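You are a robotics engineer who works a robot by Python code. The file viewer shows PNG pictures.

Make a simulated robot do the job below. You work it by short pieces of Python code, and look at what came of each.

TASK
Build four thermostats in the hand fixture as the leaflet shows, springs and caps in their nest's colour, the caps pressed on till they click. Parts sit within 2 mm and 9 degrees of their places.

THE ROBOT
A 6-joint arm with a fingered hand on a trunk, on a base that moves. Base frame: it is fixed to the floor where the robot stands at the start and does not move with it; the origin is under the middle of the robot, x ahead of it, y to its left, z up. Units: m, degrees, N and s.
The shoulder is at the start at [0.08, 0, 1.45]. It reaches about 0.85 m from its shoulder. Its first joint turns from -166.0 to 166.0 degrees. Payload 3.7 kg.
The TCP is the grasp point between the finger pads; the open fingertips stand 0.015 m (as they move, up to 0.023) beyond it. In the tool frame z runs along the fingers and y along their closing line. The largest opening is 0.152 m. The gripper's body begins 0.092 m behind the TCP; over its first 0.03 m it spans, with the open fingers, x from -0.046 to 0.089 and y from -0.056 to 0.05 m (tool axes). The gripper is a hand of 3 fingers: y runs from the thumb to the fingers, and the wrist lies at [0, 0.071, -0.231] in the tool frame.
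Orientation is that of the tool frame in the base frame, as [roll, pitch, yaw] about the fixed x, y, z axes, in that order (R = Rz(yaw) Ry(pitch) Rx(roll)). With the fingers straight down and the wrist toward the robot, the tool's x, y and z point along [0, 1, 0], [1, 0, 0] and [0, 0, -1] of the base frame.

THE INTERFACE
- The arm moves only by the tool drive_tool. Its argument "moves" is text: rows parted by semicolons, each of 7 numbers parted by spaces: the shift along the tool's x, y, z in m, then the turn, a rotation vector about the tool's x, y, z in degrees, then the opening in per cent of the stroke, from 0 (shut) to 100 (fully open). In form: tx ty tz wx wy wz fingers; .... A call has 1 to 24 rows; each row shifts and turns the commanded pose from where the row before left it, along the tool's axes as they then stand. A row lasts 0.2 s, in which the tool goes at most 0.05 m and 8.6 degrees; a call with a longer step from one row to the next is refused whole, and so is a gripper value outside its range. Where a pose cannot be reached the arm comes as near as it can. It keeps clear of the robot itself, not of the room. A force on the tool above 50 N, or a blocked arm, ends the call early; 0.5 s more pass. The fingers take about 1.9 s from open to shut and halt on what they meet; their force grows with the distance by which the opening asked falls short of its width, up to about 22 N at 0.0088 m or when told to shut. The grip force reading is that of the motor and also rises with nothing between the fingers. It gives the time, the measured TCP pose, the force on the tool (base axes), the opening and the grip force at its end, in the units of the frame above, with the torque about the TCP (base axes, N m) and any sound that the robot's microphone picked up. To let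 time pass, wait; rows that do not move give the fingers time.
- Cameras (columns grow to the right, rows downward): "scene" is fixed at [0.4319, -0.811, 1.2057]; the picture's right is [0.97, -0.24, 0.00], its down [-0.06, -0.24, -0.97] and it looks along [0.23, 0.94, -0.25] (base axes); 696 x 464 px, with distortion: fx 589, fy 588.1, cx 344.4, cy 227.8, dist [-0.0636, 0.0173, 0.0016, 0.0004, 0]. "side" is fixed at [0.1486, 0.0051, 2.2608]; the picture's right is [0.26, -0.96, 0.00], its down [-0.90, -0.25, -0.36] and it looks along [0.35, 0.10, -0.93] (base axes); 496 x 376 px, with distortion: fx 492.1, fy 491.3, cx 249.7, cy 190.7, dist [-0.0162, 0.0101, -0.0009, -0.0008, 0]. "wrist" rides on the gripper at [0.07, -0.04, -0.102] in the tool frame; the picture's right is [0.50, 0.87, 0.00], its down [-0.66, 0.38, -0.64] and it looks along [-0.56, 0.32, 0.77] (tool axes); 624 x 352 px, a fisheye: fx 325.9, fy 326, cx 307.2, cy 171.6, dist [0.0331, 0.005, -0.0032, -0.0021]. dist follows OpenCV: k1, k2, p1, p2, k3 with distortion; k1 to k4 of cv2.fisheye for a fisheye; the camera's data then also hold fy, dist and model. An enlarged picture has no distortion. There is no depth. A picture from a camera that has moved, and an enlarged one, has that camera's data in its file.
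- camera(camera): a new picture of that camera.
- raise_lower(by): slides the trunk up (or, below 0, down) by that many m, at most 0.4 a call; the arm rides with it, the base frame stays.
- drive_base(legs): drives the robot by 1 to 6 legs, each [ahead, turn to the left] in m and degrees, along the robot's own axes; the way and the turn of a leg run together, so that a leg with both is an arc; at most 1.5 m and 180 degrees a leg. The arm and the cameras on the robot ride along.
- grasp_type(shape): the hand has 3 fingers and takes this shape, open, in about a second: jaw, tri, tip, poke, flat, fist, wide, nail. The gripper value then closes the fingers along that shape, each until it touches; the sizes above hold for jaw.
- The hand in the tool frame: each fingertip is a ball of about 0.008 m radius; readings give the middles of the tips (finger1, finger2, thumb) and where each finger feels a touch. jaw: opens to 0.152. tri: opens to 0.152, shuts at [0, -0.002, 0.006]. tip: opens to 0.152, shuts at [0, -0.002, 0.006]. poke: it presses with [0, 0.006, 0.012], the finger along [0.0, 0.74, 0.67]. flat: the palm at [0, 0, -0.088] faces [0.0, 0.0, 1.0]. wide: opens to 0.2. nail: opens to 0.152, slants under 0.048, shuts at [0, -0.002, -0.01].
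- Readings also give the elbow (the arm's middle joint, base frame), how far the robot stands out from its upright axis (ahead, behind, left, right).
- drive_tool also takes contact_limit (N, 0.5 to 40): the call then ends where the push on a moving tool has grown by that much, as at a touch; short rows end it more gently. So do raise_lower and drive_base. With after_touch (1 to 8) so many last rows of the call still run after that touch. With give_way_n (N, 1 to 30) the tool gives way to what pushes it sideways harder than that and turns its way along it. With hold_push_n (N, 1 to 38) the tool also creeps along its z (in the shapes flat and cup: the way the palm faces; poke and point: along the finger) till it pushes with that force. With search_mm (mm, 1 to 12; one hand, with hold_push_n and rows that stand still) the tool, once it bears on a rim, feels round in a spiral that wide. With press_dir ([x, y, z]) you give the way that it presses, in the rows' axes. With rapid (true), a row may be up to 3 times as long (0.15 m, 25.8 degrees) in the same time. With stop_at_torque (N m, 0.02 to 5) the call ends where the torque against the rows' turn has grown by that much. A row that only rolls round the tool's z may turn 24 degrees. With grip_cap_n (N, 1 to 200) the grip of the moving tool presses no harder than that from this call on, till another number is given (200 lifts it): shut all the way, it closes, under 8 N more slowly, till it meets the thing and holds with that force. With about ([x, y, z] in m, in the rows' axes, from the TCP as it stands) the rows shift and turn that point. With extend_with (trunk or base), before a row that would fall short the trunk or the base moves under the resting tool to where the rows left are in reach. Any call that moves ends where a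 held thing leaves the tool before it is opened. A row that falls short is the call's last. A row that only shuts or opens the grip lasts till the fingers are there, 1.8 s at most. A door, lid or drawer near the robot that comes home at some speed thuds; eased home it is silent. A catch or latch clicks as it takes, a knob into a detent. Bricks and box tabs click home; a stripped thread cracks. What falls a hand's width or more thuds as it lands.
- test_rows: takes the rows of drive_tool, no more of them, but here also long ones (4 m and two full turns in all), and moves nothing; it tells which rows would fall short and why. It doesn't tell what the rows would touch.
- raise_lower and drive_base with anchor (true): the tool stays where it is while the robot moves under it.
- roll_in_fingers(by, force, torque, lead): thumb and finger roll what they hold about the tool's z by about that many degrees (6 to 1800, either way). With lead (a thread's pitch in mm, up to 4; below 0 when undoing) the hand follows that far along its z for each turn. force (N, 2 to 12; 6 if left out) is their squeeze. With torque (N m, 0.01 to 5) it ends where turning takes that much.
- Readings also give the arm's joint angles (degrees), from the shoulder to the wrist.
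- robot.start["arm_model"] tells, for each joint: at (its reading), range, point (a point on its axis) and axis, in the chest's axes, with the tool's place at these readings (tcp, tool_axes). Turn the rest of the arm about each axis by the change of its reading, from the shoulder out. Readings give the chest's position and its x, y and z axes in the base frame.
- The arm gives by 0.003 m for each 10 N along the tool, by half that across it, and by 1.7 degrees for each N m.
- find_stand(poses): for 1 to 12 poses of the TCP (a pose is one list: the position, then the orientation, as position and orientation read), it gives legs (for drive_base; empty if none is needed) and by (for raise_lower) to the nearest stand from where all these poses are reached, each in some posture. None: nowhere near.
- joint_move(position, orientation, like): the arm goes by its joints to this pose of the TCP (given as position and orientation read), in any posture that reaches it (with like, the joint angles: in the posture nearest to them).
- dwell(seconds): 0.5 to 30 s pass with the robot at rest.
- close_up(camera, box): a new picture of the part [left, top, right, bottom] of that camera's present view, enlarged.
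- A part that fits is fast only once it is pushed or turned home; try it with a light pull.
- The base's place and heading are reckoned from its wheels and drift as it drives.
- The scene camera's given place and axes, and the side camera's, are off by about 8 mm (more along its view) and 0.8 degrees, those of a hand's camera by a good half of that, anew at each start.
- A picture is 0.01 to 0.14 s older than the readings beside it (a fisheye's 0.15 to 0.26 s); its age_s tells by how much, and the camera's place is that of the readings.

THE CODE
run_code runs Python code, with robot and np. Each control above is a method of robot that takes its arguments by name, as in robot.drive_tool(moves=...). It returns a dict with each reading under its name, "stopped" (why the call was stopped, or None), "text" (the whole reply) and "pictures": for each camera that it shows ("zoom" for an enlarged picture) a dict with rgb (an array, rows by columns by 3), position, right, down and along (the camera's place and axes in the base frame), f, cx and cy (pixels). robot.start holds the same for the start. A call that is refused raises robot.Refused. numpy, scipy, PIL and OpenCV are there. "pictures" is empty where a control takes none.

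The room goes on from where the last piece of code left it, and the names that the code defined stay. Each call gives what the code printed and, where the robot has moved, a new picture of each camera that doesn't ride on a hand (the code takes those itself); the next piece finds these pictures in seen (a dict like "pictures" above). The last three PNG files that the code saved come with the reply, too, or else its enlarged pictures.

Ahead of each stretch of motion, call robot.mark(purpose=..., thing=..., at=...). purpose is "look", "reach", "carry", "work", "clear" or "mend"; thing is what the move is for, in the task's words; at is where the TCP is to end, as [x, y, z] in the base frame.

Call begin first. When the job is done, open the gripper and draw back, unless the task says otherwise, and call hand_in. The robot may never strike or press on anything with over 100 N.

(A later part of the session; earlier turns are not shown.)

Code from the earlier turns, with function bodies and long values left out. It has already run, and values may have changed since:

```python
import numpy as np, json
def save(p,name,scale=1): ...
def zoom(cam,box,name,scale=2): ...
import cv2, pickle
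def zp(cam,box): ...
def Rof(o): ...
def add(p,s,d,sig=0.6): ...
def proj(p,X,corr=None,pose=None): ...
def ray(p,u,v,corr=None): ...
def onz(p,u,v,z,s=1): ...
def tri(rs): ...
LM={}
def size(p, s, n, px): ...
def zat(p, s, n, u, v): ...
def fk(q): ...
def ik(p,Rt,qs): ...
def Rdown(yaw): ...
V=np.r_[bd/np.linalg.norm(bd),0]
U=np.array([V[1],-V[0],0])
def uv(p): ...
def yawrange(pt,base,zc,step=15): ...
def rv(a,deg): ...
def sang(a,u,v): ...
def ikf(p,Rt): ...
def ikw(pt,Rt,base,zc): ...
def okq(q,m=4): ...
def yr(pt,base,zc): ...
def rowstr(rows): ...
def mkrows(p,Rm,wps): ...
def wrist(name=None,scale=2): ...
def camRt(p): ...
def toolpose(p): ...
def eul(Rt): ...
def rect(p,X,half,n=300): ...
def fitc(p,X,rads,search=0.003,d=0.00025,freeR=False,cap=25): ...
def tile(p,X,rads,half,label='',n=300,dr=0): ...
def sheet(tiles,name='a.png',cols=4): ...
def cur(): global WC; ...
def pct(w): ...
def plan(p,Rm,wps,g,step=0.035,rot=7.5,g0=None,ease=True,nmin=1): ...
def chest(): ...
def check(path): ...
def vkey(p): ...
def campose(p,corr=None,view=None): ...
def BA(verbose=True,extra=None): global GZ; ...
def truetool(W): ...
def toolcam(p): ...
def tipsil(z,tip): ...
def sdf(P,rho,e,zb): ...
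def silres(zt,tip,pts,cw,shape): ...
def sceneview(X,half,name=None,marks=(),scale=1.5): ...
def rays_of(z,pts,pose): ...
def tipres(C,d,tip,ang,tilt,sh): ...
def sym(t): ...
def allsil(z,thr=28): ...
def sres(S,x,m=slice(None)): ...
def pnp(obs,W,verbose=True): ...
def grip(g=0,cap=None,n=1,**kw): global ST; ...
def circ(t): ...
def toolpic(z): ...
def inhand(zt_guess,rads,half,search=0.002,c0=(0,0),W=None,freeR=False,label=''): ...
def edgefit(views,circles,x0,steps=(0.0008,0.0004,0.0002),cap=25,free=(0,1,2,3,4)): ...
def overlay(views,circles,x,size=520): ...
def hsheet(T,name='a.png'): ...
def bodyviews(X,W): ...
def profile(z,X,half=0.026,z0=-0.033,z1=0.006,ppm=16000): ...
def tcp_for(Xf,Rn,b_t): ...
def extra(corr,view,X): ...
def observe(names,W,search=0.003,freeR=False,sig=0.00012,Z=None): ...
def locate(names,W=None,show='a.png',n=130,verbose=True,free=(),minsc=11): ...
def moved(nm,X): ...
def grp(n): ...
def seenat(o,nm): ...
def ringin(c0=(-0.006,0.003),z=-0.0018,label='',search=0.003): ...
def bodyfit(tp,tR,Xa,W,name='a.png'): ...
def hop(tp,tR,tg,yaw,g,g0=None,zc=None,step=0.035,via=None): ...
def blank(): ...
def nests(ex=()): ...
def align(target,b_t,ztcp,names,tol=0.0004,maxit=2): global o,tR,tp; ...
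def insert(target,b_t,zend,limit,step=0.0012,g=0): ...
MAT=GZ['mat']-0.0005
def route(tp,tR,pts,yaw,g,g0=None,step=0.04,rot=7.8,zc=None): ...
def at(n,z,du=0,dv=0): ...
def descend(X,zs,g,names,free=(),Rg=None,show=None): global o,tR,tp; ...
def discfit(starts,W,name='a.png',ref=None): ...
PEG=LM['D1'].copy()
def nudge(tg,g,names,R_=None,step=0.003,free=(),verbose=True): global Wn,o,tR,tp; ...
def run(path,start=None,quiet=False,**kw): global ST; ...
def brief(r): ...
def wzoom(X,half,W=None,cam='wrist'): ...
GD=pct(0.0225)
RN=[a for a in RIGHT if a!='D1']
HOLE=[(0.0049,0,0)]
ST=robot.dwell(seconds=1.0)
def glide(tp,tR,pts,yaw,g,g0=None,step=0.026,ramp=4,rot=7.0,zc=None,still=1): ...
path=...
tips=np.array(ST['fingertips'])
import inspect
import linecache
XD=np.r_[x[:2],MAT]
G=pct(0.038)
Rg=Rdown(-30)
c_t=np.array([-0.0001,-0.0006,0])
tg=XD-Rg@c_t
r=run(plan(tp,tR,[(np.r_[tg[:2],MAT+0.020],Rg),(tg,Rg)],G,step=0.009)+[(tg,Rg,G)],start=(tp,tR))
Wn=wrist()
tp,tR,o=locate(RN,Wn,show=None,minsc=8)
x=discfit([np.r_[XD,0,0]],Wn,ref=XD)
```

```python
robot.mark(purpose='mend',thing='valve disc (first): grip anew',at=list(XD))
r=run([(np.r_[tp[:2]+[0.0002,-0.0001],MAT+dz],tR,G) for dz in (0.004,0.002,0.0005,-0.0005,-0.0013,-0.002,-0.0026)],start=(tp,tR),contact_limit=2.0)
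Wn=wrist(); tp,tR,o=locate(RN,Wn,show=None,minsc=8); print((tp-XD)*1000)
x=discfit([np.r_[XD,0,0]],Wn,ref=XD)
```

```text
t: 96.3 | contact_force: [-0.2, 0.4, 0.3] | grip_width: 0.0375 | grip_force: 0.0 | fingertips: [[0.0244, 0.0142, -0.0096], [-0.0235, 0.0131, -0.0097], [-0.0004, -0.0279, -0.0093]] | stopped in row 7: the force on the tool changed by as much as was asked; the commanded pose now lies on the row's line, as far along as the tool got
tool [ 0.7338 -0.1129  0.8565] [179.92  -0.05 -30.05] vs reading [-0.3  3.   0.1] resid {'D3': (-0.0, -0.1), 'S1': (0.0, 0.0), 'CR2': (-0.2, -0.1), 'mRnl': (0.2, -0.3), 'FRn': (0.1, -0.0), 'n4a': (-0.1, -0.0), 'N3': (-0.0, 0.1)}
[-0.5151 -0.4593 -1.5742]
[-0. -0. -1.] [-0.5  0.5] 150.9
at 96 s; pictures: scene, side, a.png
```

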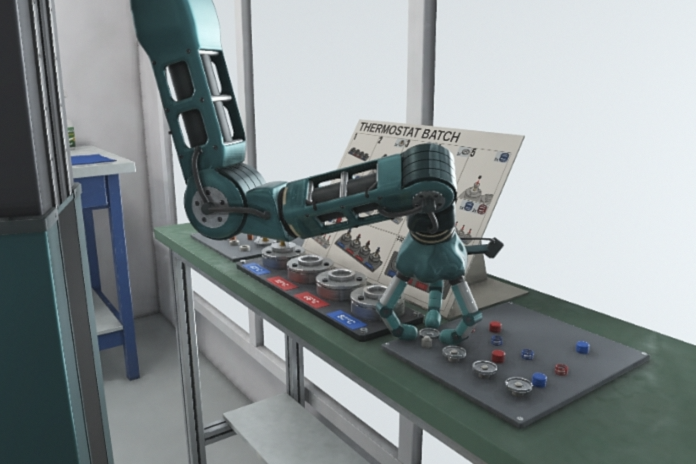

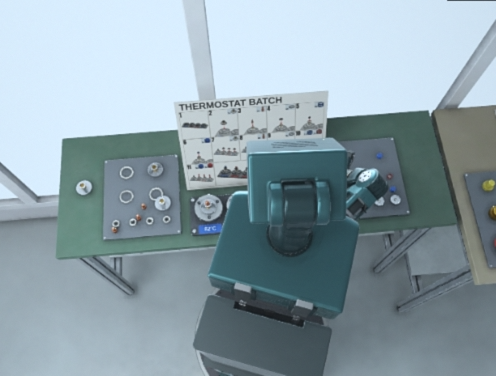

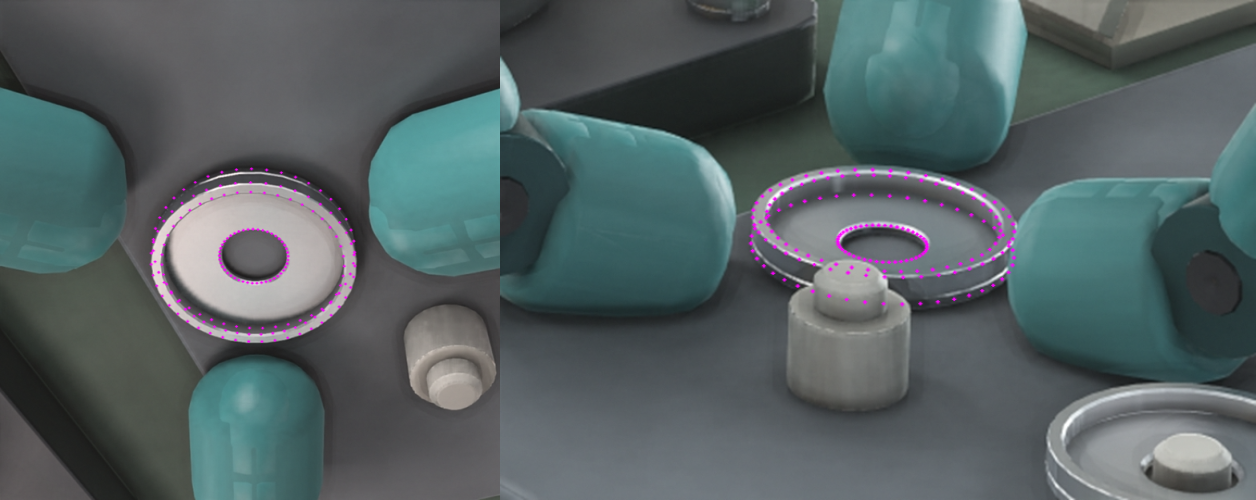

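```python
r=grip(0,3,n=3,hold_push_n=2); print(circ(r['fingertips'])); print(list(r.keys()))
Wn=wrist(); tp,tR,o=locate(RN,Wn,show=None,minsc=8); print((tp-XD)*1000)
x=discfit([np.r_[XD,0,0]],Wn,ref=XD)
```

```text
t: 97.4 | contact_force: [0.6, -0.1, 2.2] | mean force: [-0.15, -0.22, 2.78] | grip_width: 0.0259 | grip_force: 2.8 | fingertips: [[0.0177, 0.0094, -0.0096], [-0.0167, 0.0095, -0.0118], [-0.0007, -0.0215, -0.0109]] | touch: [[0.0127, 0.0069, -0.0044], [-0.0128, 0.0062, -0.0064], [-0.0016, -0.0145, -0.0061]]
(array([ 0.0005, -0.0013]), np.float64(0.020266041149680322))
['stopped', 'text', 't', 'position', 'orientation', 'contact_force', 'mean force', 'wrist_torque', 'grip_width', 'grip_force', 'shape', 'fingertips', 'touch', 'joint angles', 'elbow', "joints allow a turn about the tool's z of", 'trunk travel left (down, up)', 'robot x, y, heading', 'stands out', 'chest position', 'chest axes', 'pictures']
tool [ 0.7337 -0.1133  0.8566] [179.93  -0.12 -30.07] vs reading [-0.4  2.8  0.4] resid {'D3': (-0.0, -0.2), 'S1': (0.0, 0.0), 'CR2': (-0.2, -0.1), 'mRnl': (0.2, -0.2), 'FRn': (0.2, 0.0), 'n4a': (-0.1, -0.1), 'N3': (-0.0, 0.1)}
[-0.6114 -0.8075 -1.4824]
[ 0.4  0.1 -1. ] [-0.8  0.1] 112.1
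at 97 s; pictures: scene, side, a.png
```

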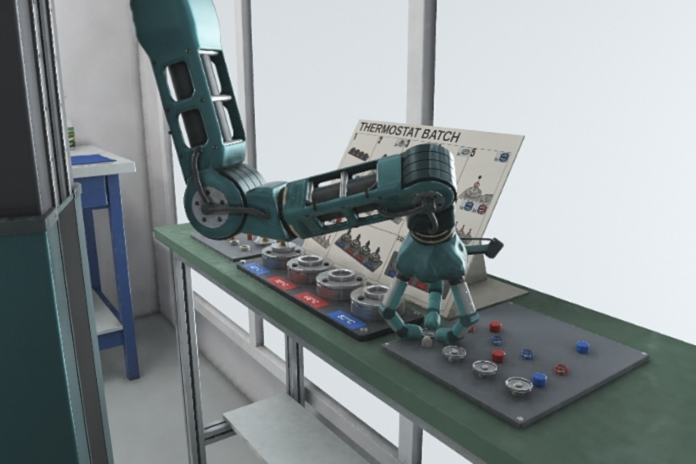

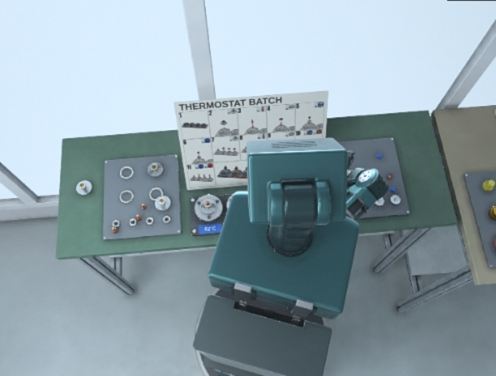

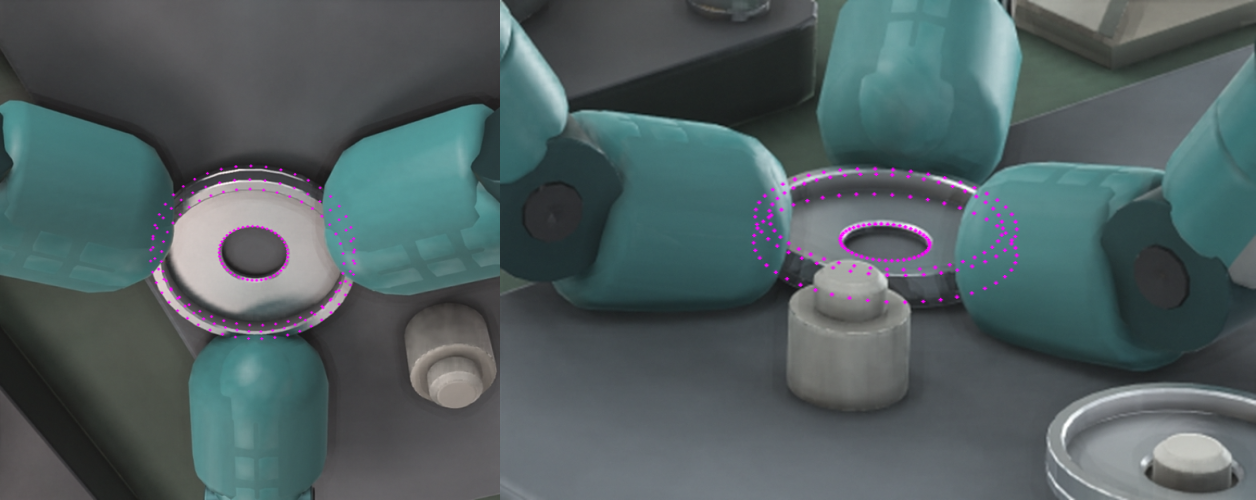

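```python
def tipinfo(r):
    f=np.array(r['fingertips']); c,R_=circ(f); s='centre %s R %.1f z %s'%((c*1000).round(1),R_*1000,(f[:,2]*1000).round(1))
    for i,t in enumerate(r.get('touch') or []):
        if t is None or len(t)<3 or t[0] is None: s+=' | none'; continue
        d=np.array(t)-f[i]; s+=' | in %.1f below %.1f z %.1f'%(np.hypot(*d[:2])*1000,d[2]*1000,t[2]*1000)
    print(s,'w %.1f F %.1f'%(r['grip_width']*1000,r['grip_force']),r['stopped'])
robot.mark(purpose='mend',thing='valve disc (first): lift back onto its peg',at=list(np.r_[PEG[:2],MAT+0.008]))
r=run([(tp+[0,0,dz],tR,0) for dz in (0.001,0.0025,0.004,0.004,0.004)],start=(tp,tR)); tipinfo(r)
Wn=wrist(); tp,tR,o=locate(RN,Wn,show=None,minsc=8); print((tp-XD)*1000)
x=discfit([np.r_[XD+[0,0,d],0,0] for d in (0,0.002)],Wn,ref=XD)
```

```text
t: 98.5 | contact_force: [0.0, 0.4, -0.2] | mean force: [-0.12, 0.28, 0.05] | grip_width: 0.0241 | grip_force: 2.9 | fingertips: [[0.0177, 0.0094, -0.0096], [-0.0167, 0.0095, -0.0118], [-0.0003, -0.021, -0.0101]] | touch: [[0.0122, 0.0065, -0.0036], [-0.0128, 0.0052, -0.0033], [-0.0002, -0.0155, -0.0035]]
centre [ 0.5 -0.9] R 20.1 z [ -9.6 -11.8 -10.1] | in 6.2 below 6.0 z -3.6 | in 5.8 below 8.5 z -3.3 | in 5.5 below 6.6 z -3.5 w 24.1 F 2.9 None
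tool [ 0.7331 -0.113   0.8599] [179.92  -0.04 -30.04] vs reading [-1.   2.   0.9] resid {'D3': (-0.0, -0.1), 'S1': (0.0, 0.0), 'CR2': (-0.2, -0.1), 'mRnl': (0.3, -0.2), 'FRn': (0.1, 0.0), 'n4a': (-0.1, -0.2), 'N3': (0.0, 0.0)}
[-1.2263 -0.5567  1.8682]
[-0.1  0.5  1. ] [-12.   11.5] 89.9
[ 3.8 -0.1  5. ] [-23.4   9.9] 84.7
at 99 s; pictures: scene, side, a.png
```

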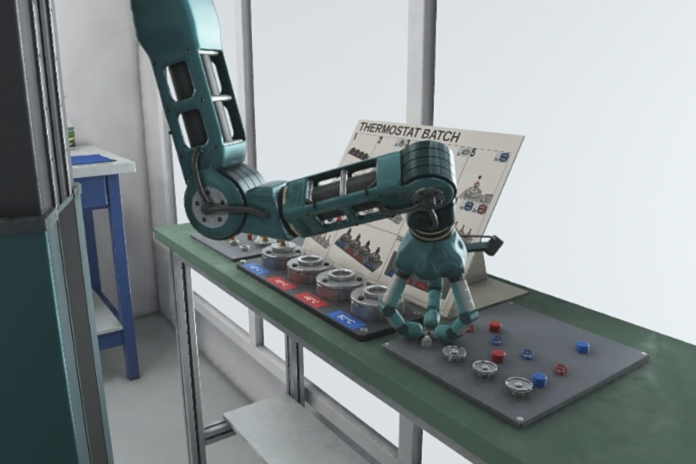

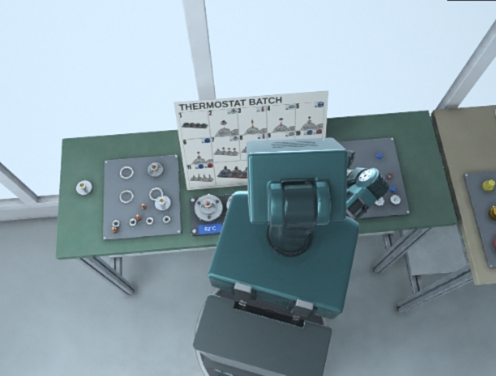

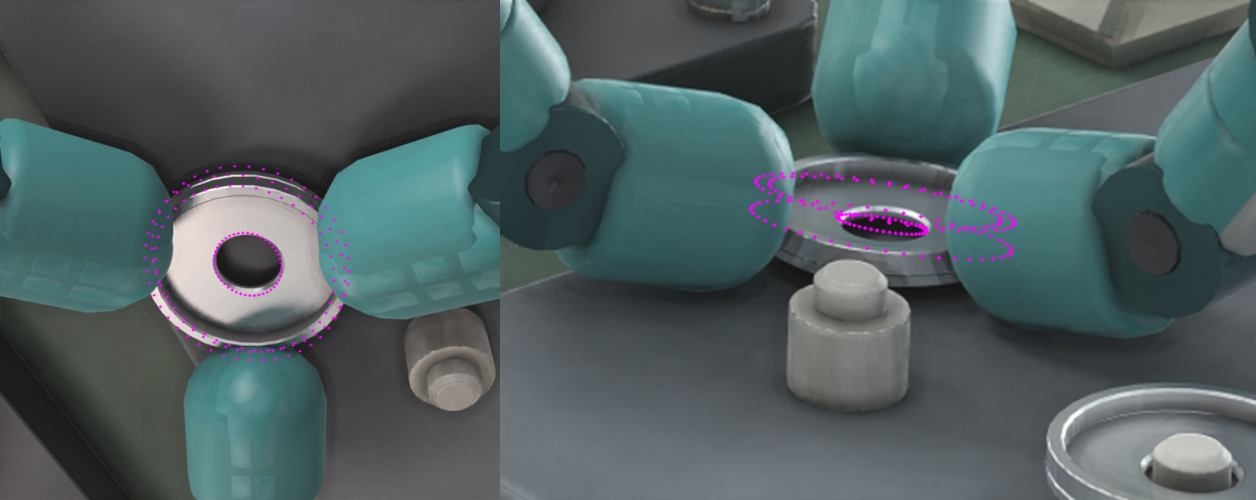

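```python
def discin(W,tp_,tR_,c0,z0,label='',name='a.png'):
    """hole and rim of the held disc from wrist and scene"""
    X0=tp_+tR_@np.r_[c0,z0]
    zw=wzoom(X0,0.024,W); zc_=wzoom(X0,0.024,cam='scene'); vw=[(zw,campose(zw)),(zc_,campose(zc_))]
    M=[(0.0049,0.0017,(0,1)),(0.0128,0.0042,(0,1)),(0.0143,0.0042,(0,1))]
    res=[edgefit(vw,M,np.r_[X0+[0,0,d],0,0],steps=(0.0005,0.0003,0.00015)) for d in (-0.0008,0,0.0008)]
    res.sort(key=lambda a:-a[1]); x,sc=res[0]
    for x_,s_ in res: print(label,'bottom centre in tool',(tR_.T@(x_[:3]-tp_)*1000).round(1),'tilt',np.degrees(x_[3:]).round(1),round(float(s_),1))
    if name: hsheet(overlay(vw,M,x,500),name)
    return x
x0=discin(Wn,tp,tR,[0.0005,0.0005],0.0006,'before',None)
d=(PEG-XD)[:2]; dist=np.linalg.norm(d); d/=dist; print(dist)
r=run([(tp+np.r_[d*s,0],tR,0) for s in (0.001,0.003,0.0055,0.008,0.0095,0.010,0.010)],start=(tp,tR)); tipinfo(r)
Wn=wrist(); tp,tR,o=locate(RN,Wn,show=None,minsc=8); print((tp-XD)*1000)
x=discin(Wn,tp,tR,[0.0005,0.0005],0.0006,'after')
```

```text
before bottom centre in tool [ 0.8 -2.   0.9] tilt [-0.7  1.6] 88.6
before bottom centre in tool [ 0.8 -2.   0.9] tilt [-0.9  1.5] 88.3
before bottom centre in tool [ 1.2 -1.5  1. ] tilt [-4.8 -0.5] 82.0
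0.03340795906795838
t: 100.0 | contact_force: [0.4, 0.3, 0.4] | grip_width: 0.0241 | grip_force: 3.0 | fingertips: [[0.0177, 0.0094, -0.0096], [-0.0167, 0.0095, -0.0118], [-0.0003, -0.021, -0.0101]] | touch: [[0.0119, 0.0072, -0.0031], [-0.0137, 0.0051, -0.0021], [-0.0002, -0.0142, -0.0026]]
centre [ 0.5 -0.9] R 20.1 z [ -9.6 -11.8 -10.1] | in 6.2 below 6.5 z -3.1 | in 5.3 below 9.7 z -2.1 | in 6.8 below 7.5 z -2.6 w 24.1 F 3.0 None
tool [ 0.7292 -0.1219  0.8602] [179.92  -0.1  -30.01] vs reading [-0.9  2.2  0.5] resid {'D3': (0.0, -0.0), 'CR2': (-0.2, -0.1), 'FRn': (0.1, -0.0), 'n4c': (-0.0, 0.0)}
[-5.1163 -9.3802  2.115 ]
after bottom centre in tool [ 0.4 -1.6  1.1] tilt [-1.1  3.2] 79.6
after bottom centre in tool [ 0.2 -1.6  1.5] tilt [-2.1  2.2] 77.3
after bottom centre in tool [ 0.2 -1.7  1.6] tilt [-1.9  2.1] 77.2
at 100 s; pictures: scene, side, a.png
```

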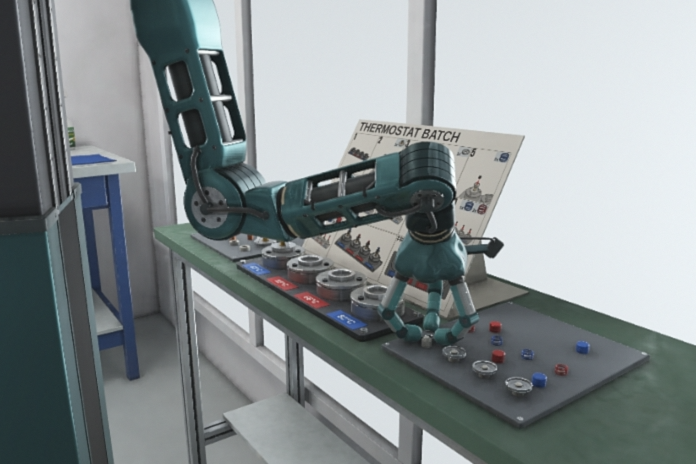

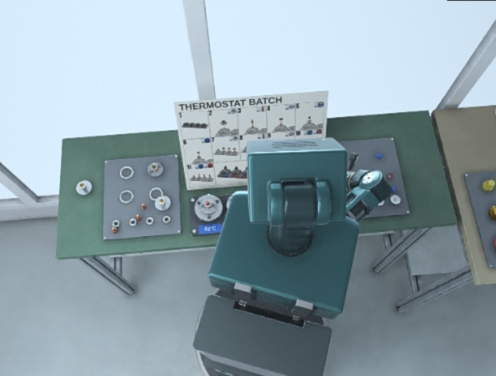

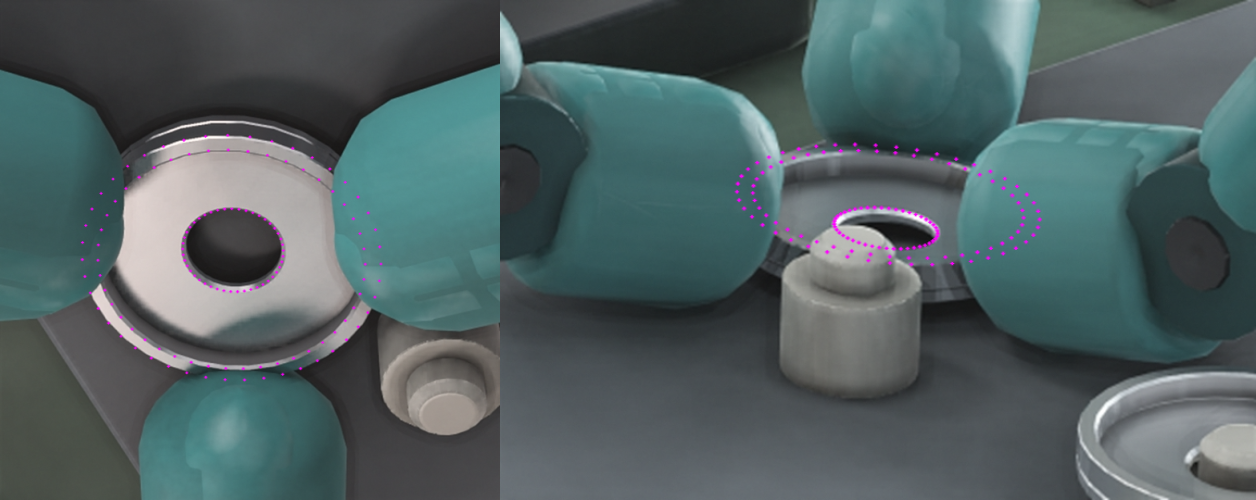

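```python
zw=wzoom(PEG,0.012,Wn); zc_=wzoom(PEG,0.012,cam='scene'); vw=[(zw,campose(zw)),(zc_,campose(zc_))]
PM=[(0.0029,0.0,(0,1)),(0.00635,-0.0048,(0,1)),(0.00385,-0.001,(0,))]
res=[edgefit(vw,PM,np.r_[PEG+[0,0,d],0,0],steps=(0.0005,0.0003,0.00015)) for d in (-0.0008,0,0.0008)]
for x_,s_ in res: print((x_[:3]-PEG)*1000,np.degrees(x_[3:]),s_)
hsheet(overlay(vw,PM,max(res,key=lambda a:a[1])[0],500))
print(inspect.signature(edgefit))
```

```text
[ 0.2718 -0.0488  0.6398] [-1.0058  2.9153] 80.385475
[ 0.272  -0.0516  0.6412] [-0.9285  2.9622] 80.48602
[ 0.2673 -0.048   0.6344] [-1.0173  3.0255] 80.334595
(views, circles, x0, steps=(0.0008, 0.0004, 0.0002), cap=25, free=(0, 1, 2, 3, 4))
at 100 s; pictures: a.png
```

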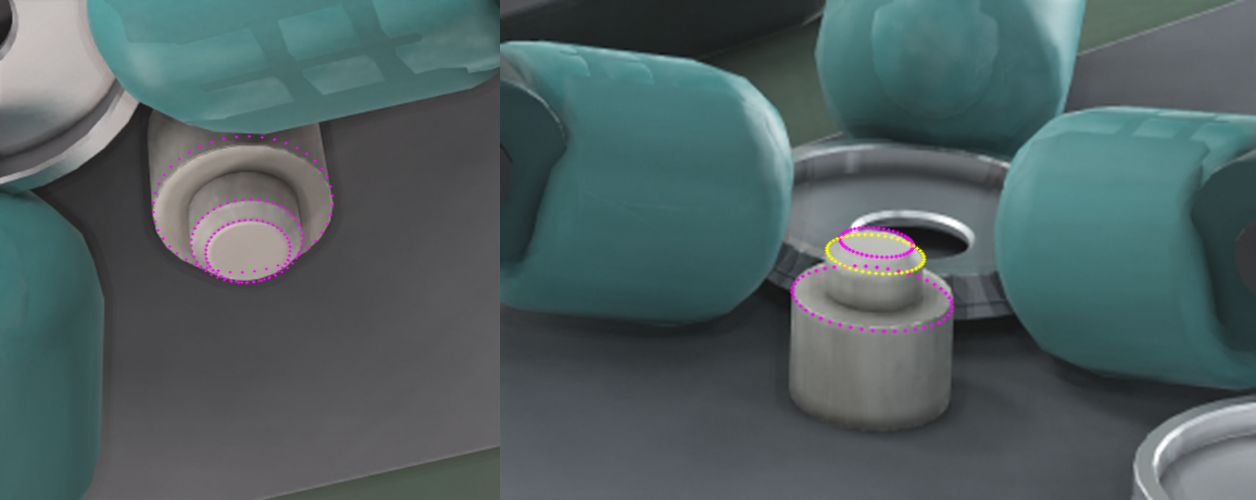

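```python
PIN=PEG+[0.0002,0,0.0003]; b_t=np.array([0.0006,-0.0016,0.0005])
tg=PIN+[0,0,0.002]-tR@b_t; p0=tp.copy()
w=[p0+[0,0,dz] for dz in (0.001,0.003,0.006,0.009)]
p1=np.r_[p0[:2],tg[2]]
w+=[np.r_[p0[:2]+0.07*(tg-p0)[:2],tg[2]-0.0012]]+[p1+(tg-p1)*s for s in (0.22,0.42,0.62,0.8,0.93,1,1)]
r=run([(p,tR,0) for p in w],start=(tp,tR)); tipinfo(r)
Wn=wrist(); tp,tR,o=locate(RN,Wn,show=None,minsc=8); print('tool-target',(tp-tg)*1000)
x=discin(Wn,tp,tR,b_t[:2],0.001,'after'); print('hole-pin',(x[:3]-PIN)*1000)
```

```text
t: 102.5 | contact_force: [-0.7, -0.5, -1.2] | grip_width: 0.0241 | grip_force: 2.7 | fingertips: [[0.0177, 0.0094, -0.0096], [-0.0176, 0.0098, -0.0094], [0.0001, -0.0199, -0.0113]] | touch: [[0.0128, 0.0058, -0.0027], [-0.0134, 0.0061, -0.0031], [0.0002, -0.0141, -0.0029]]
centre [-0.1  0.1] R 20.0 z [ -9.6  -9.4 -11.3] | in 6.1 below 6.9 z -2.7 | in 5.6 below 6.3 z -3.1 | in 5.8 below 8.4 z -2.9 w 24.1 F 2.7 None
tool [ 0.7174 -0.1418  0.8725] [179.87  -0.11 -29.96] vs reading [0.3 3.  0.2] resid {'D2': (-0.1, -0.0), 'D3': (0.0, 0.0), 'mRnl': (0.1, -0.0), 'FRf': (-0.2, 0.1), 'FRn': (0.0, 0.1), 'N4': (0.0, -0.1), 'n4c': (0.0, 0.1)}
tool-target [ 0.4824  0.9178 -0.5779]
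after bottom centre in tool [ 0.1 -1.5  1.5] tilt [ 1.8 -1.3] 77.3
after bottom centre in tool [ 0.1 -1.5  1.5] tilt [ 1.8 -1.2] 77.2
after bottom centre in tool [ 0.1 -1.5  1.5] tilt [ 1.8 -1.2] 76.9
hole-pin [0.0169 1.0261 0.4139]
at 103 s; pictures: scene, side, a.png
```

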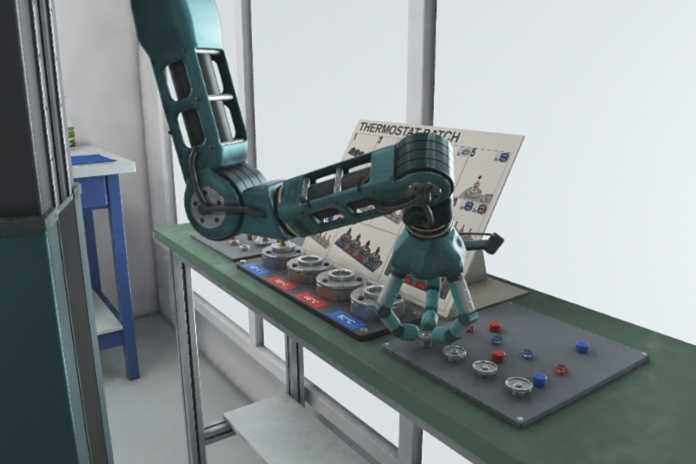

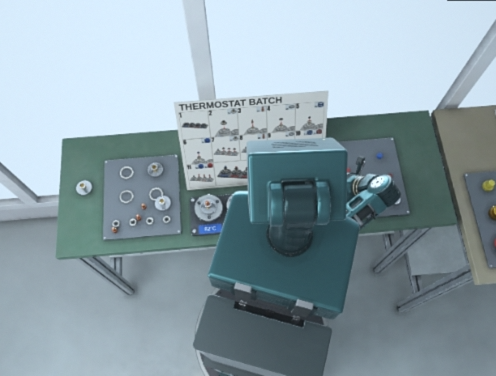

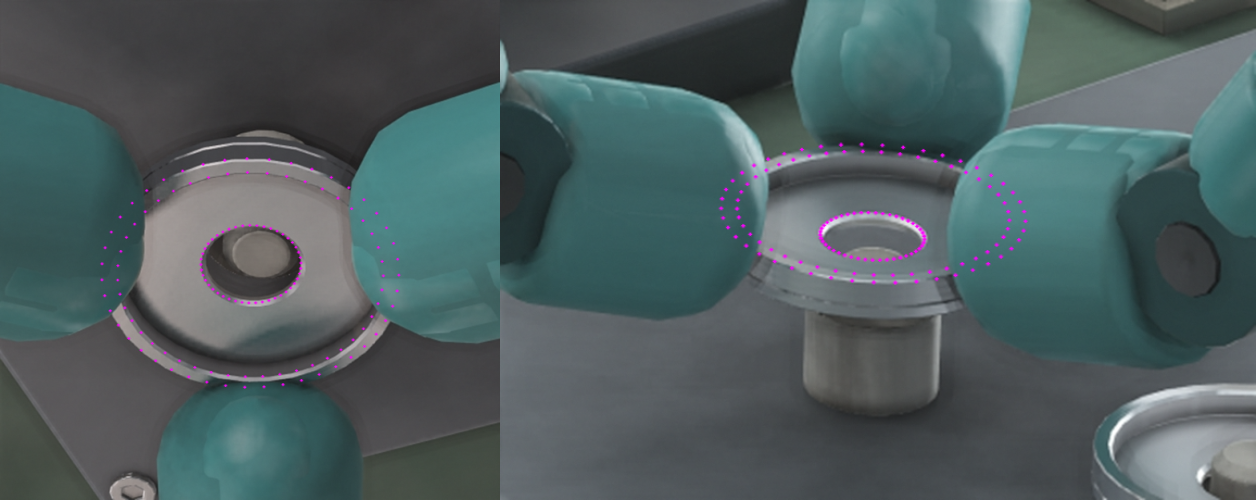

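```python
e=np.array([0.0,-0.0009,0])
r=run([(tp+e+[0,0,dz],tR,0) for dz in (0,-0.001,-0.0022,-0.0034,-0.0046,-0.0056,-0.0056)],start=(tp,tR),contact_limit=2.0); tipinfo(r)
Wn=wrist(); tp,tR,o=locate(RN,Wn,show=None,minsc=8); print('tool-pin',(tp-PIN)*1000)
x=discin(Wn,tp,tR,b_t[:2],0.001,'after'); print('hole-pin',(x[:3]-PIN)*1000)
```

```text
t: 104.3 | contact_force: [0.1, 0.1, 0.2] | grip_width: 0.0246 | grip_force: 3.1 | fingertips: [[0.0177, 0.0094, -0.0096], [-0.0176, 0.0098, -0.0094], [0.0001, -0.0199, -0.0113]] | touch: [[0.0139, 0.0046, -0.0032], [-0.0127, 0.0052, -0.0032], [-0.0002, -0.0155, -0.0027]] | stopped in row 7: the force on the tool changed by as much as was asked; the commanded pose now lies on the row's line, as far along as the tool got
centre [-0.1  0.1] R 20.0 z [ -9.6  -9.4 -11.3] | in 6.1 below 6.4 z -3.2 | in 6.7 below 6.2 z -3.2 | in 4.4 below 8.6 z -2.7 w 24.6 F 3.1 stopped in row 7: the force on the tool changed by as much as was asked; the commanded pose now lies on the row's line, as far along as the tool got
tool [ 0.7168 -0.1434  0.8689] [179.88  -0.05 -30.02] vs reading [ 0.8  2.6 -0.4] resid {'D2': (-0.1, -0.0), 'D3': (0.0, 0.0), 'mRnl': (0.1, -0.0), 'FRf': (-0.2, 0.1), 'FRn': (0.1, 0.1), 'N4': (0.0, 0.0)}
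tool-pin [-1.4078 -1.7535 -1.6564]
after bottom centre in tool [ 0.7 -1.8  0.6] tilt [ 2.2 -2.3] 84.3
after bottom centre in tool [ 0.7 -1.8  0.6] tilt [ 2.2 -2.3] 84.3
after bottom centre in tool [ 0.7 -1.8  0.6] tilt [ 2.2 -2.3] 84.2
hole-pin [ 0.1182 -0.557  -2.2456]
at 104 s; pictures: scene, side, a.png
```

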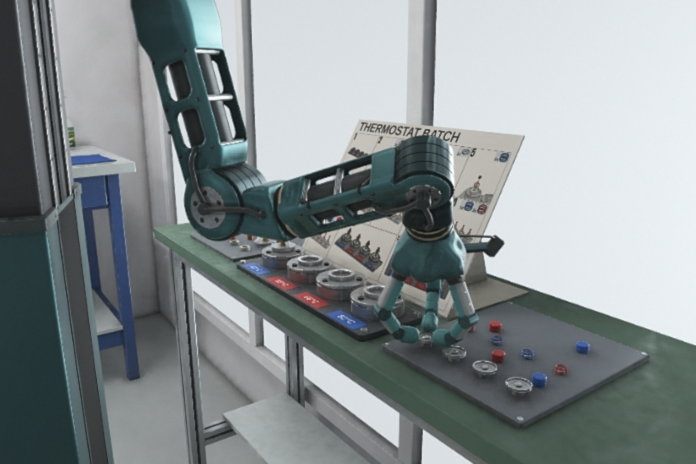

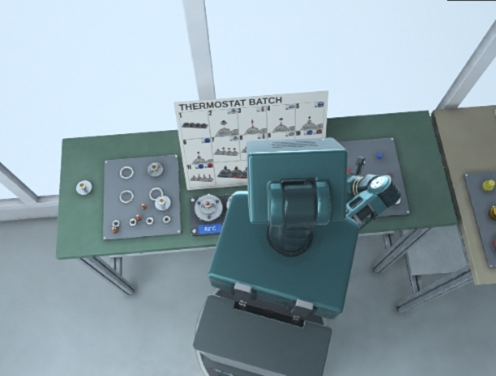

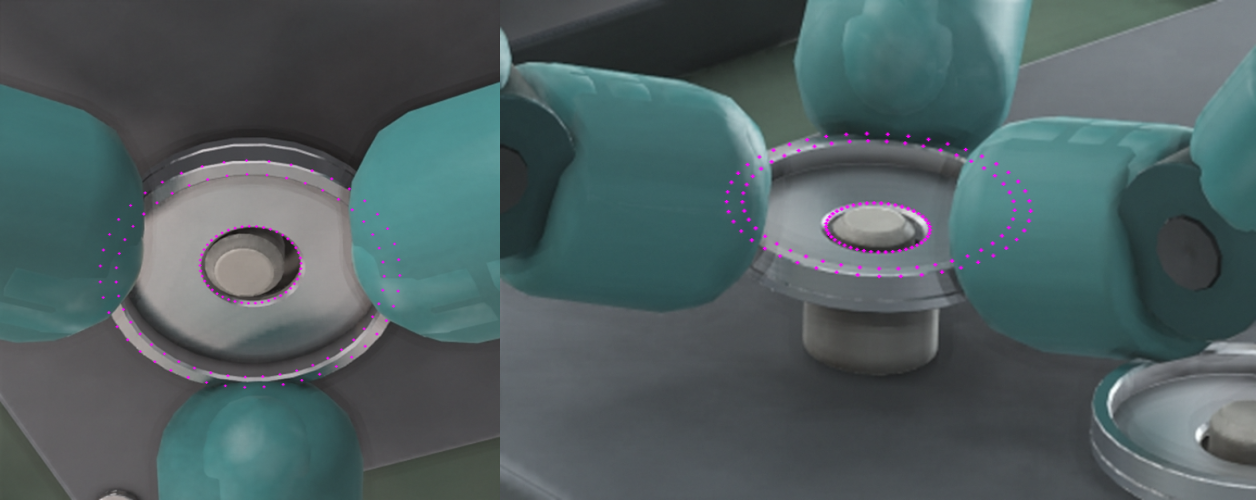

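```python
G=pct(0.036); robot.mark(purpose='mend',thing='valve disc (first): grip anew at the rim\'s middle',at=list(np.r_[PIN[:2],MAT+0.0023]))
Rg=Rdown(-82); c_t=np.array([0.0002,-0.0008,0]); ph=np.r_[(PIN-Rg@c_t)[:2],MAT+0.0155]
pre=[(tp+[0,0,0.0006],tR,0),(tp+[0,0,0.0009],tR,pct(0.031)),(tp+[0,0,0.002],tR,G),(tp+[0,0,0.005],tR,G)]
p2=plan(pre[-1][0],tR,[(ph,Rg)],G,step=0.009); p3=plan(ph,Rg,[(np.r_[ph[:2],MAT+0.009],Rg)],G,step=0.004)
path=pre+p2+p3+[p3[-1]]; print(len(path),check(path))
r=run(path,start=(tp,tR)); Wn=wrist(); tp,tR,o=locate(RN,Wn,show=None,minsc=8); print('tool-pin',(tp-PIN)*1000,circ(r['fingertips']))
x=discfit([np.r_[PIN+[0,0,-0.0045],0,0]],Wn,ref=PIN)
```

```text
16 []
t: 108.3 | contact_force: [0.2, 0.8, 0.1] | grip_width: 0.0343 | grip_force: 0.1 | fingertips: [[0.0235, 0.0124, -0.0102], [-0.0232, 0.013, -0.0103], [-0.0001, -0.0261, -0.0096]]
tool [ 0.7174 -0.1414  0.8686] [-179.63    0.06  -81.69] vs reading [-0.1  2.   0.7] resid {'D2': (-0.0, 0.0), 'S1': (0.0, -0.0), 'CR1': (-0.0, 0.4), 'mRnl': (0.1, -0.1), 'FRf': (-0.1, -0.1), 'FRn': (-0.0, 0.1), 'N4': (0.1, -0.1), 'n4a': (0.0, -0.0), 'n4b': (-0.0, -0.0), 'n4c': (0.0, 0.2)}
tool-pin [-0.857   0.271  -1.9215] (array([-0.    ,  0.0003]), np.float64(0.026427598570751866))
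[-0.8  0.8 -5.7] [2.3 2. ] 103.9
at 108 s; pictures: scene, side, a.png
```

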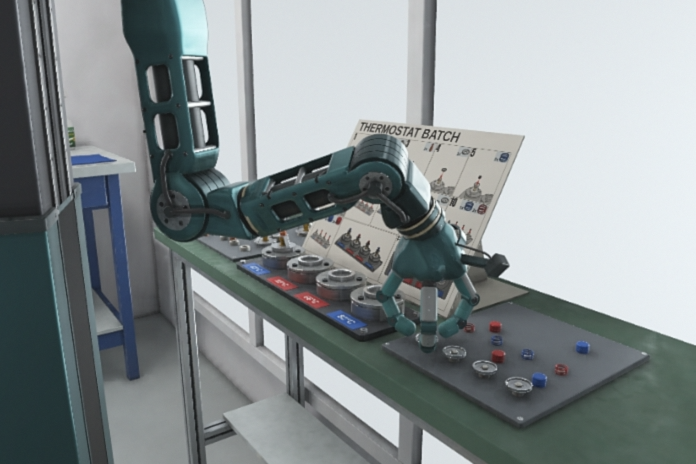

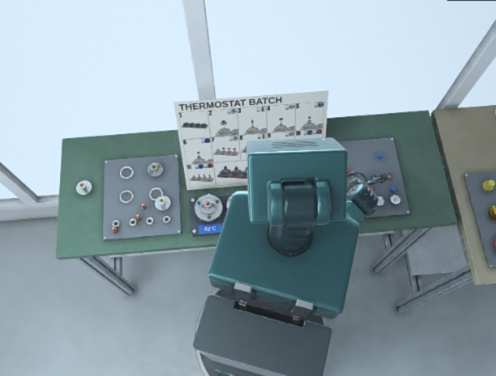

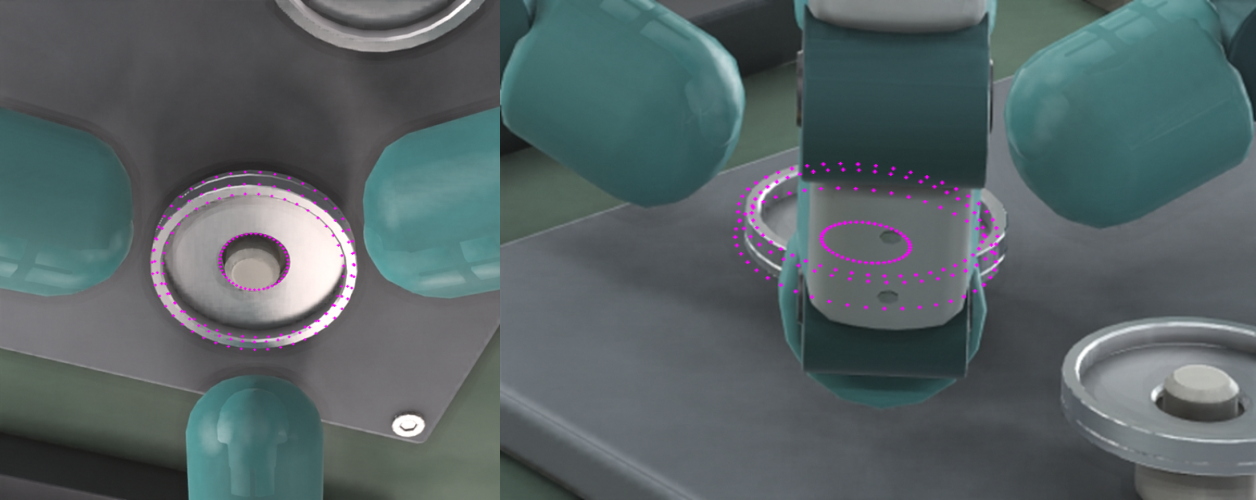

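```python
c_t=np.array([0.0003,-0.0010,0]); tg=np.r_[(PIN-tR@c_t)[:2],MAT+0.0022]
r=run(plan(tp,tR,[(tg,tR)],G,step=0.003)+[(tg,tR,G)],start=(tp,tR),quiet=True); Wn=wrist(); tp,tR,o=locate(RN,Wn,show=None,minsc=8); print('tool-tg',(tp-tg)*1000,r['contact_force'])
zw=wzoom(tp+[0,0,0.009],0.024,Wn); zc_=wzoom(tp+[0,0,0.009],0.024,cam='scene'); hsheet([cv2.resize(zw['rgb'],(500,500)),cv2.resize(zc_['rgb'],(756,500))])
```

```text
tool [ 0.7165 -0.1413  0.86  ] [-179.65    0.13  -81.71] vs reading [-0.9  3.5  1.1] resid {'D2': (-0.0, 0.0), 'S1': (0.0, -0.1), 'CR1': (-0.0, 0.4), 'mRnl': (0.1, -0.1), 'FRf': (-0.1, -0.1), 'FRn': (-0.0, 0.1), 'N4': (0.1, -0.1), 'n4a': (-0.0, -0.0), 'n4b': (-0.0, -0.0), 'n4c': (0.0, 0.2)}
tool-tg [-0.6933  0.2153 -0.2211] [-0.3, 0.5, 0.3]
at 110 s; pictures: scene, side, a.png
```

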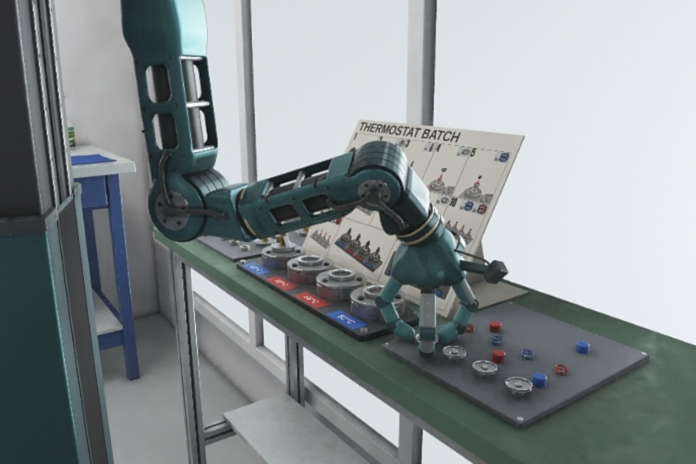

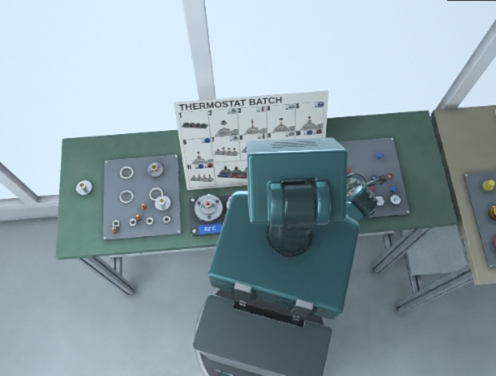

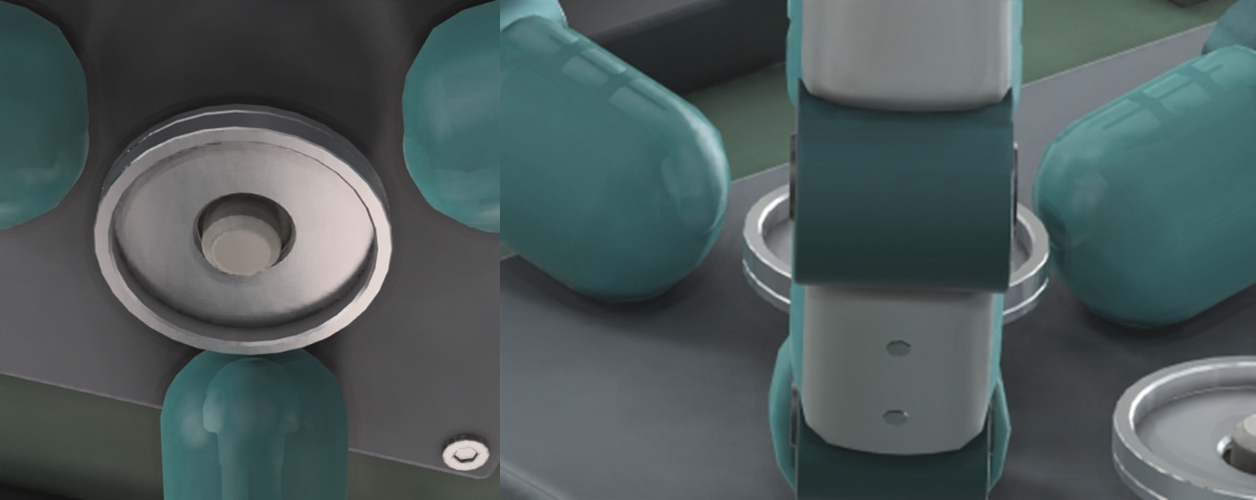

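```python
r=grip(0,3,n=3); tipinfo(r)
Wn=wrist(); tp,tR,o=locate(RN,Wn,show=None,minsc=8); print('tool-pin',(tp-PIN)*1000)
x=discin(Wn,tp,tR,[0.0003,-0.001],-0.0055,'held'); print('hole-pin',(x[:3]-PIN)*1000)
```

```text
t: 110.9 | contact_force: [0.2, -0.2, -0.6] | mean force: [-0.06, 0.06, 0.2] | grip_width: 0.0263 | grip_force: 3.2 | fingertips: [[0.018, 0.011, -0.0102], [-0.0181, 0.0093, -0.0101], [0.0006, -0.0221, -0.0104]] | touch: [[0.012, 0.0069, -0.011], [-0.0124, 0.0073, -0.0091], [0.0001, -0.0138, -0.0099]]
centre [ 0.5 -0.9] R 21.2 z [-10.2 -10.1 -10.4] | in 7.3 below -0.8 z -11.0 | in 6.0 below 1.0 z -9.1 | in 8.3 below 0.5 z -9.9 w 26.3 F 3.2 None
tool [ 0.717  -0.1414  0.8602] [-179.58    0.08  -81.72] vs reading [-0.8  3.4  1.2] resid {'D2': (-0.0, 0.0), 'S1': (0.0, -0.1), 'CR1': (-0.0, 0.4), 'mRnl': (0.1, -0.1), 'FRf': (-0.1, -0.0), 'FRn': (-0.0, 0.1), 'N4': (0.1, -0.1), 'n4a': (-0.0, -0.0), 'n4b': (-0.1, -0.0), 'n4c': (0.1, 0.2)}
tool-pin [ -1.2552   0.2254 -10.3112]
held bottom centre in tool [ 0.4 -0.9 -6.4] tilt [ 0.3 -0.3] 83.5
held bottom centre in tool [ 0.4 -0.9 -6.4] tilt [ 0.2 -0.3] 83.5
held bottom centre in tool [ 0.4 -0.9 -6.4] tilt [ 0.3 -0.3] 83.5
hole-pin [-0.319  -0.0656 -3.9548]
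at 111 s; pictures: scene, side, a.png
```

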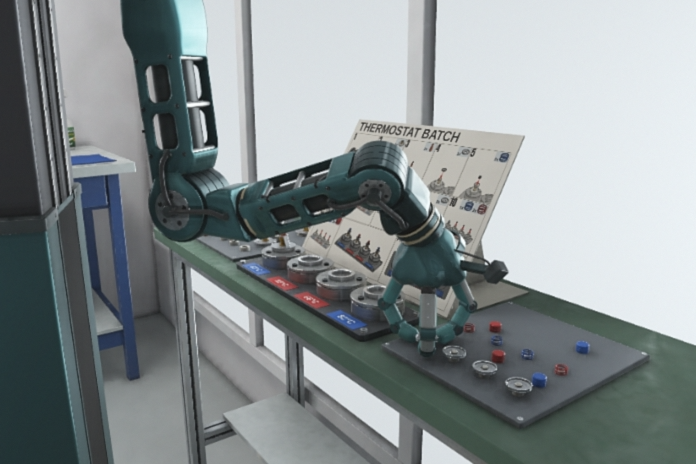

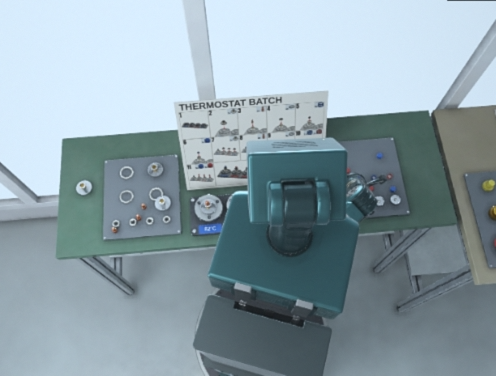

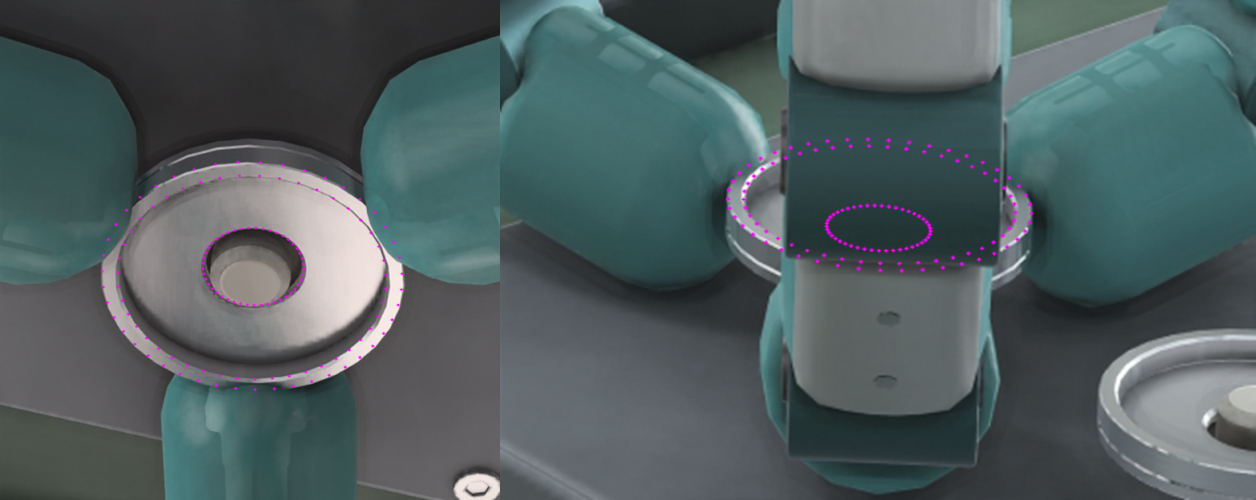

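```python
def holein(W,z0,c0=(0.0004,-0.0009)):
    tp_,tR_=truetool(W); z=wzoom(tp_+tR_@np.r_[c0,z0],0.02,W); zt=toolcam(z)
    Xf,sc,dr=fitc(zt,np.r_[c0,z0],[(0.0049,0,0)],search=0.002); return Xf,sc,z['rgb']
h0,s0,i0=holein(Wn,-0.0081); print(h0*1000,s0)
def W_(u,v,z): return np.r_[(u*U+v*V)[:2],z]
robot.mark(purpose='carry',thing='valve disc (first)',at=list(LM['T1']+[0,0,0.0]))
p0=tp.copy(); u0,v0=uv(tp)[:2]
path,bad=glide(tp,tR,[p0+[0,0,0.016],W_(u0+0.02,v0+0.012,0.888),W_(0.662,-0.352,0.897)],-72,0,step=0.009,ramp=3); print(len(path)); assert not bad
print(np.round([np.linalg.norm(a[0]-b[0])*1000 for a,b in zip(path[1:],path[:-1])],1), [(a[0]-p0).round(4) for a in path[:4]])
r=run(path,start=(tp,tR)); tipinfo(r)
Wn=wrist(); tp,tR,o=locate(RN,Wn,show=None,minsc=8)
h1,s1,i1=holein(Wn,-0.0081); print(h1*1000,s1); hsheet([cv2.resize(i0,(500,500)),cv2.resize(i1,(500,500))])
```

```text
[ 0.4657 -0.7625 -8.1   ] 23.767633
13
[3.6 5.6 6.6 7.7 8.3 8.3 8.3 7.8 6.  3.6 1.6 0. ] [array([0.    , 0.    , 0.0016]), array([0.    , 0.    , 0.0052]), array([0.0004, 0.0005, 0.0108]), array([0.0024, 0.003 , 0.0166])]
t: 113.5 | contact_force: [0.6, 0.6, -0.1] | grip_width: 0.0159 | grip_force: 0.1 | fingertips: [[0.0132, 0.0083, -0.0107], [-0.0129, 0.0084, -0.0104], [-0.0002, -0.0165, -0.0099]] | stopped in row 11: the held thing left the tool; the commanded pose is now the measured one
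centre [ 0.1 -0.7] R 15.9 z [-10.7 -10.4  -9.9] w 15.9 F 0.1 stopped in row 11: the held thing left the tool; the commanded pose is now the measured one
tool [ 0.7402 -0.1062  0.8931] [179.87  -0.13 -73.87] vs reading [-0.2  3.2  0.6] resid {'D2': (0.0, -0.0), 'S1': (-0.0, -0.0), 'FRf': (-0.1, 0.0), 'FRn': (0.1, -0.0), 'N4': (0.1, -0.0), 'n4b': (0.0, 0.1), 'n4c': (0.0, 0.2), 'N3': (0.0, -0.2)}
[-0.9841 -0.4907 -8.1   ] 7.3908405
at 114 s; pictures: scene, side, a.png
```

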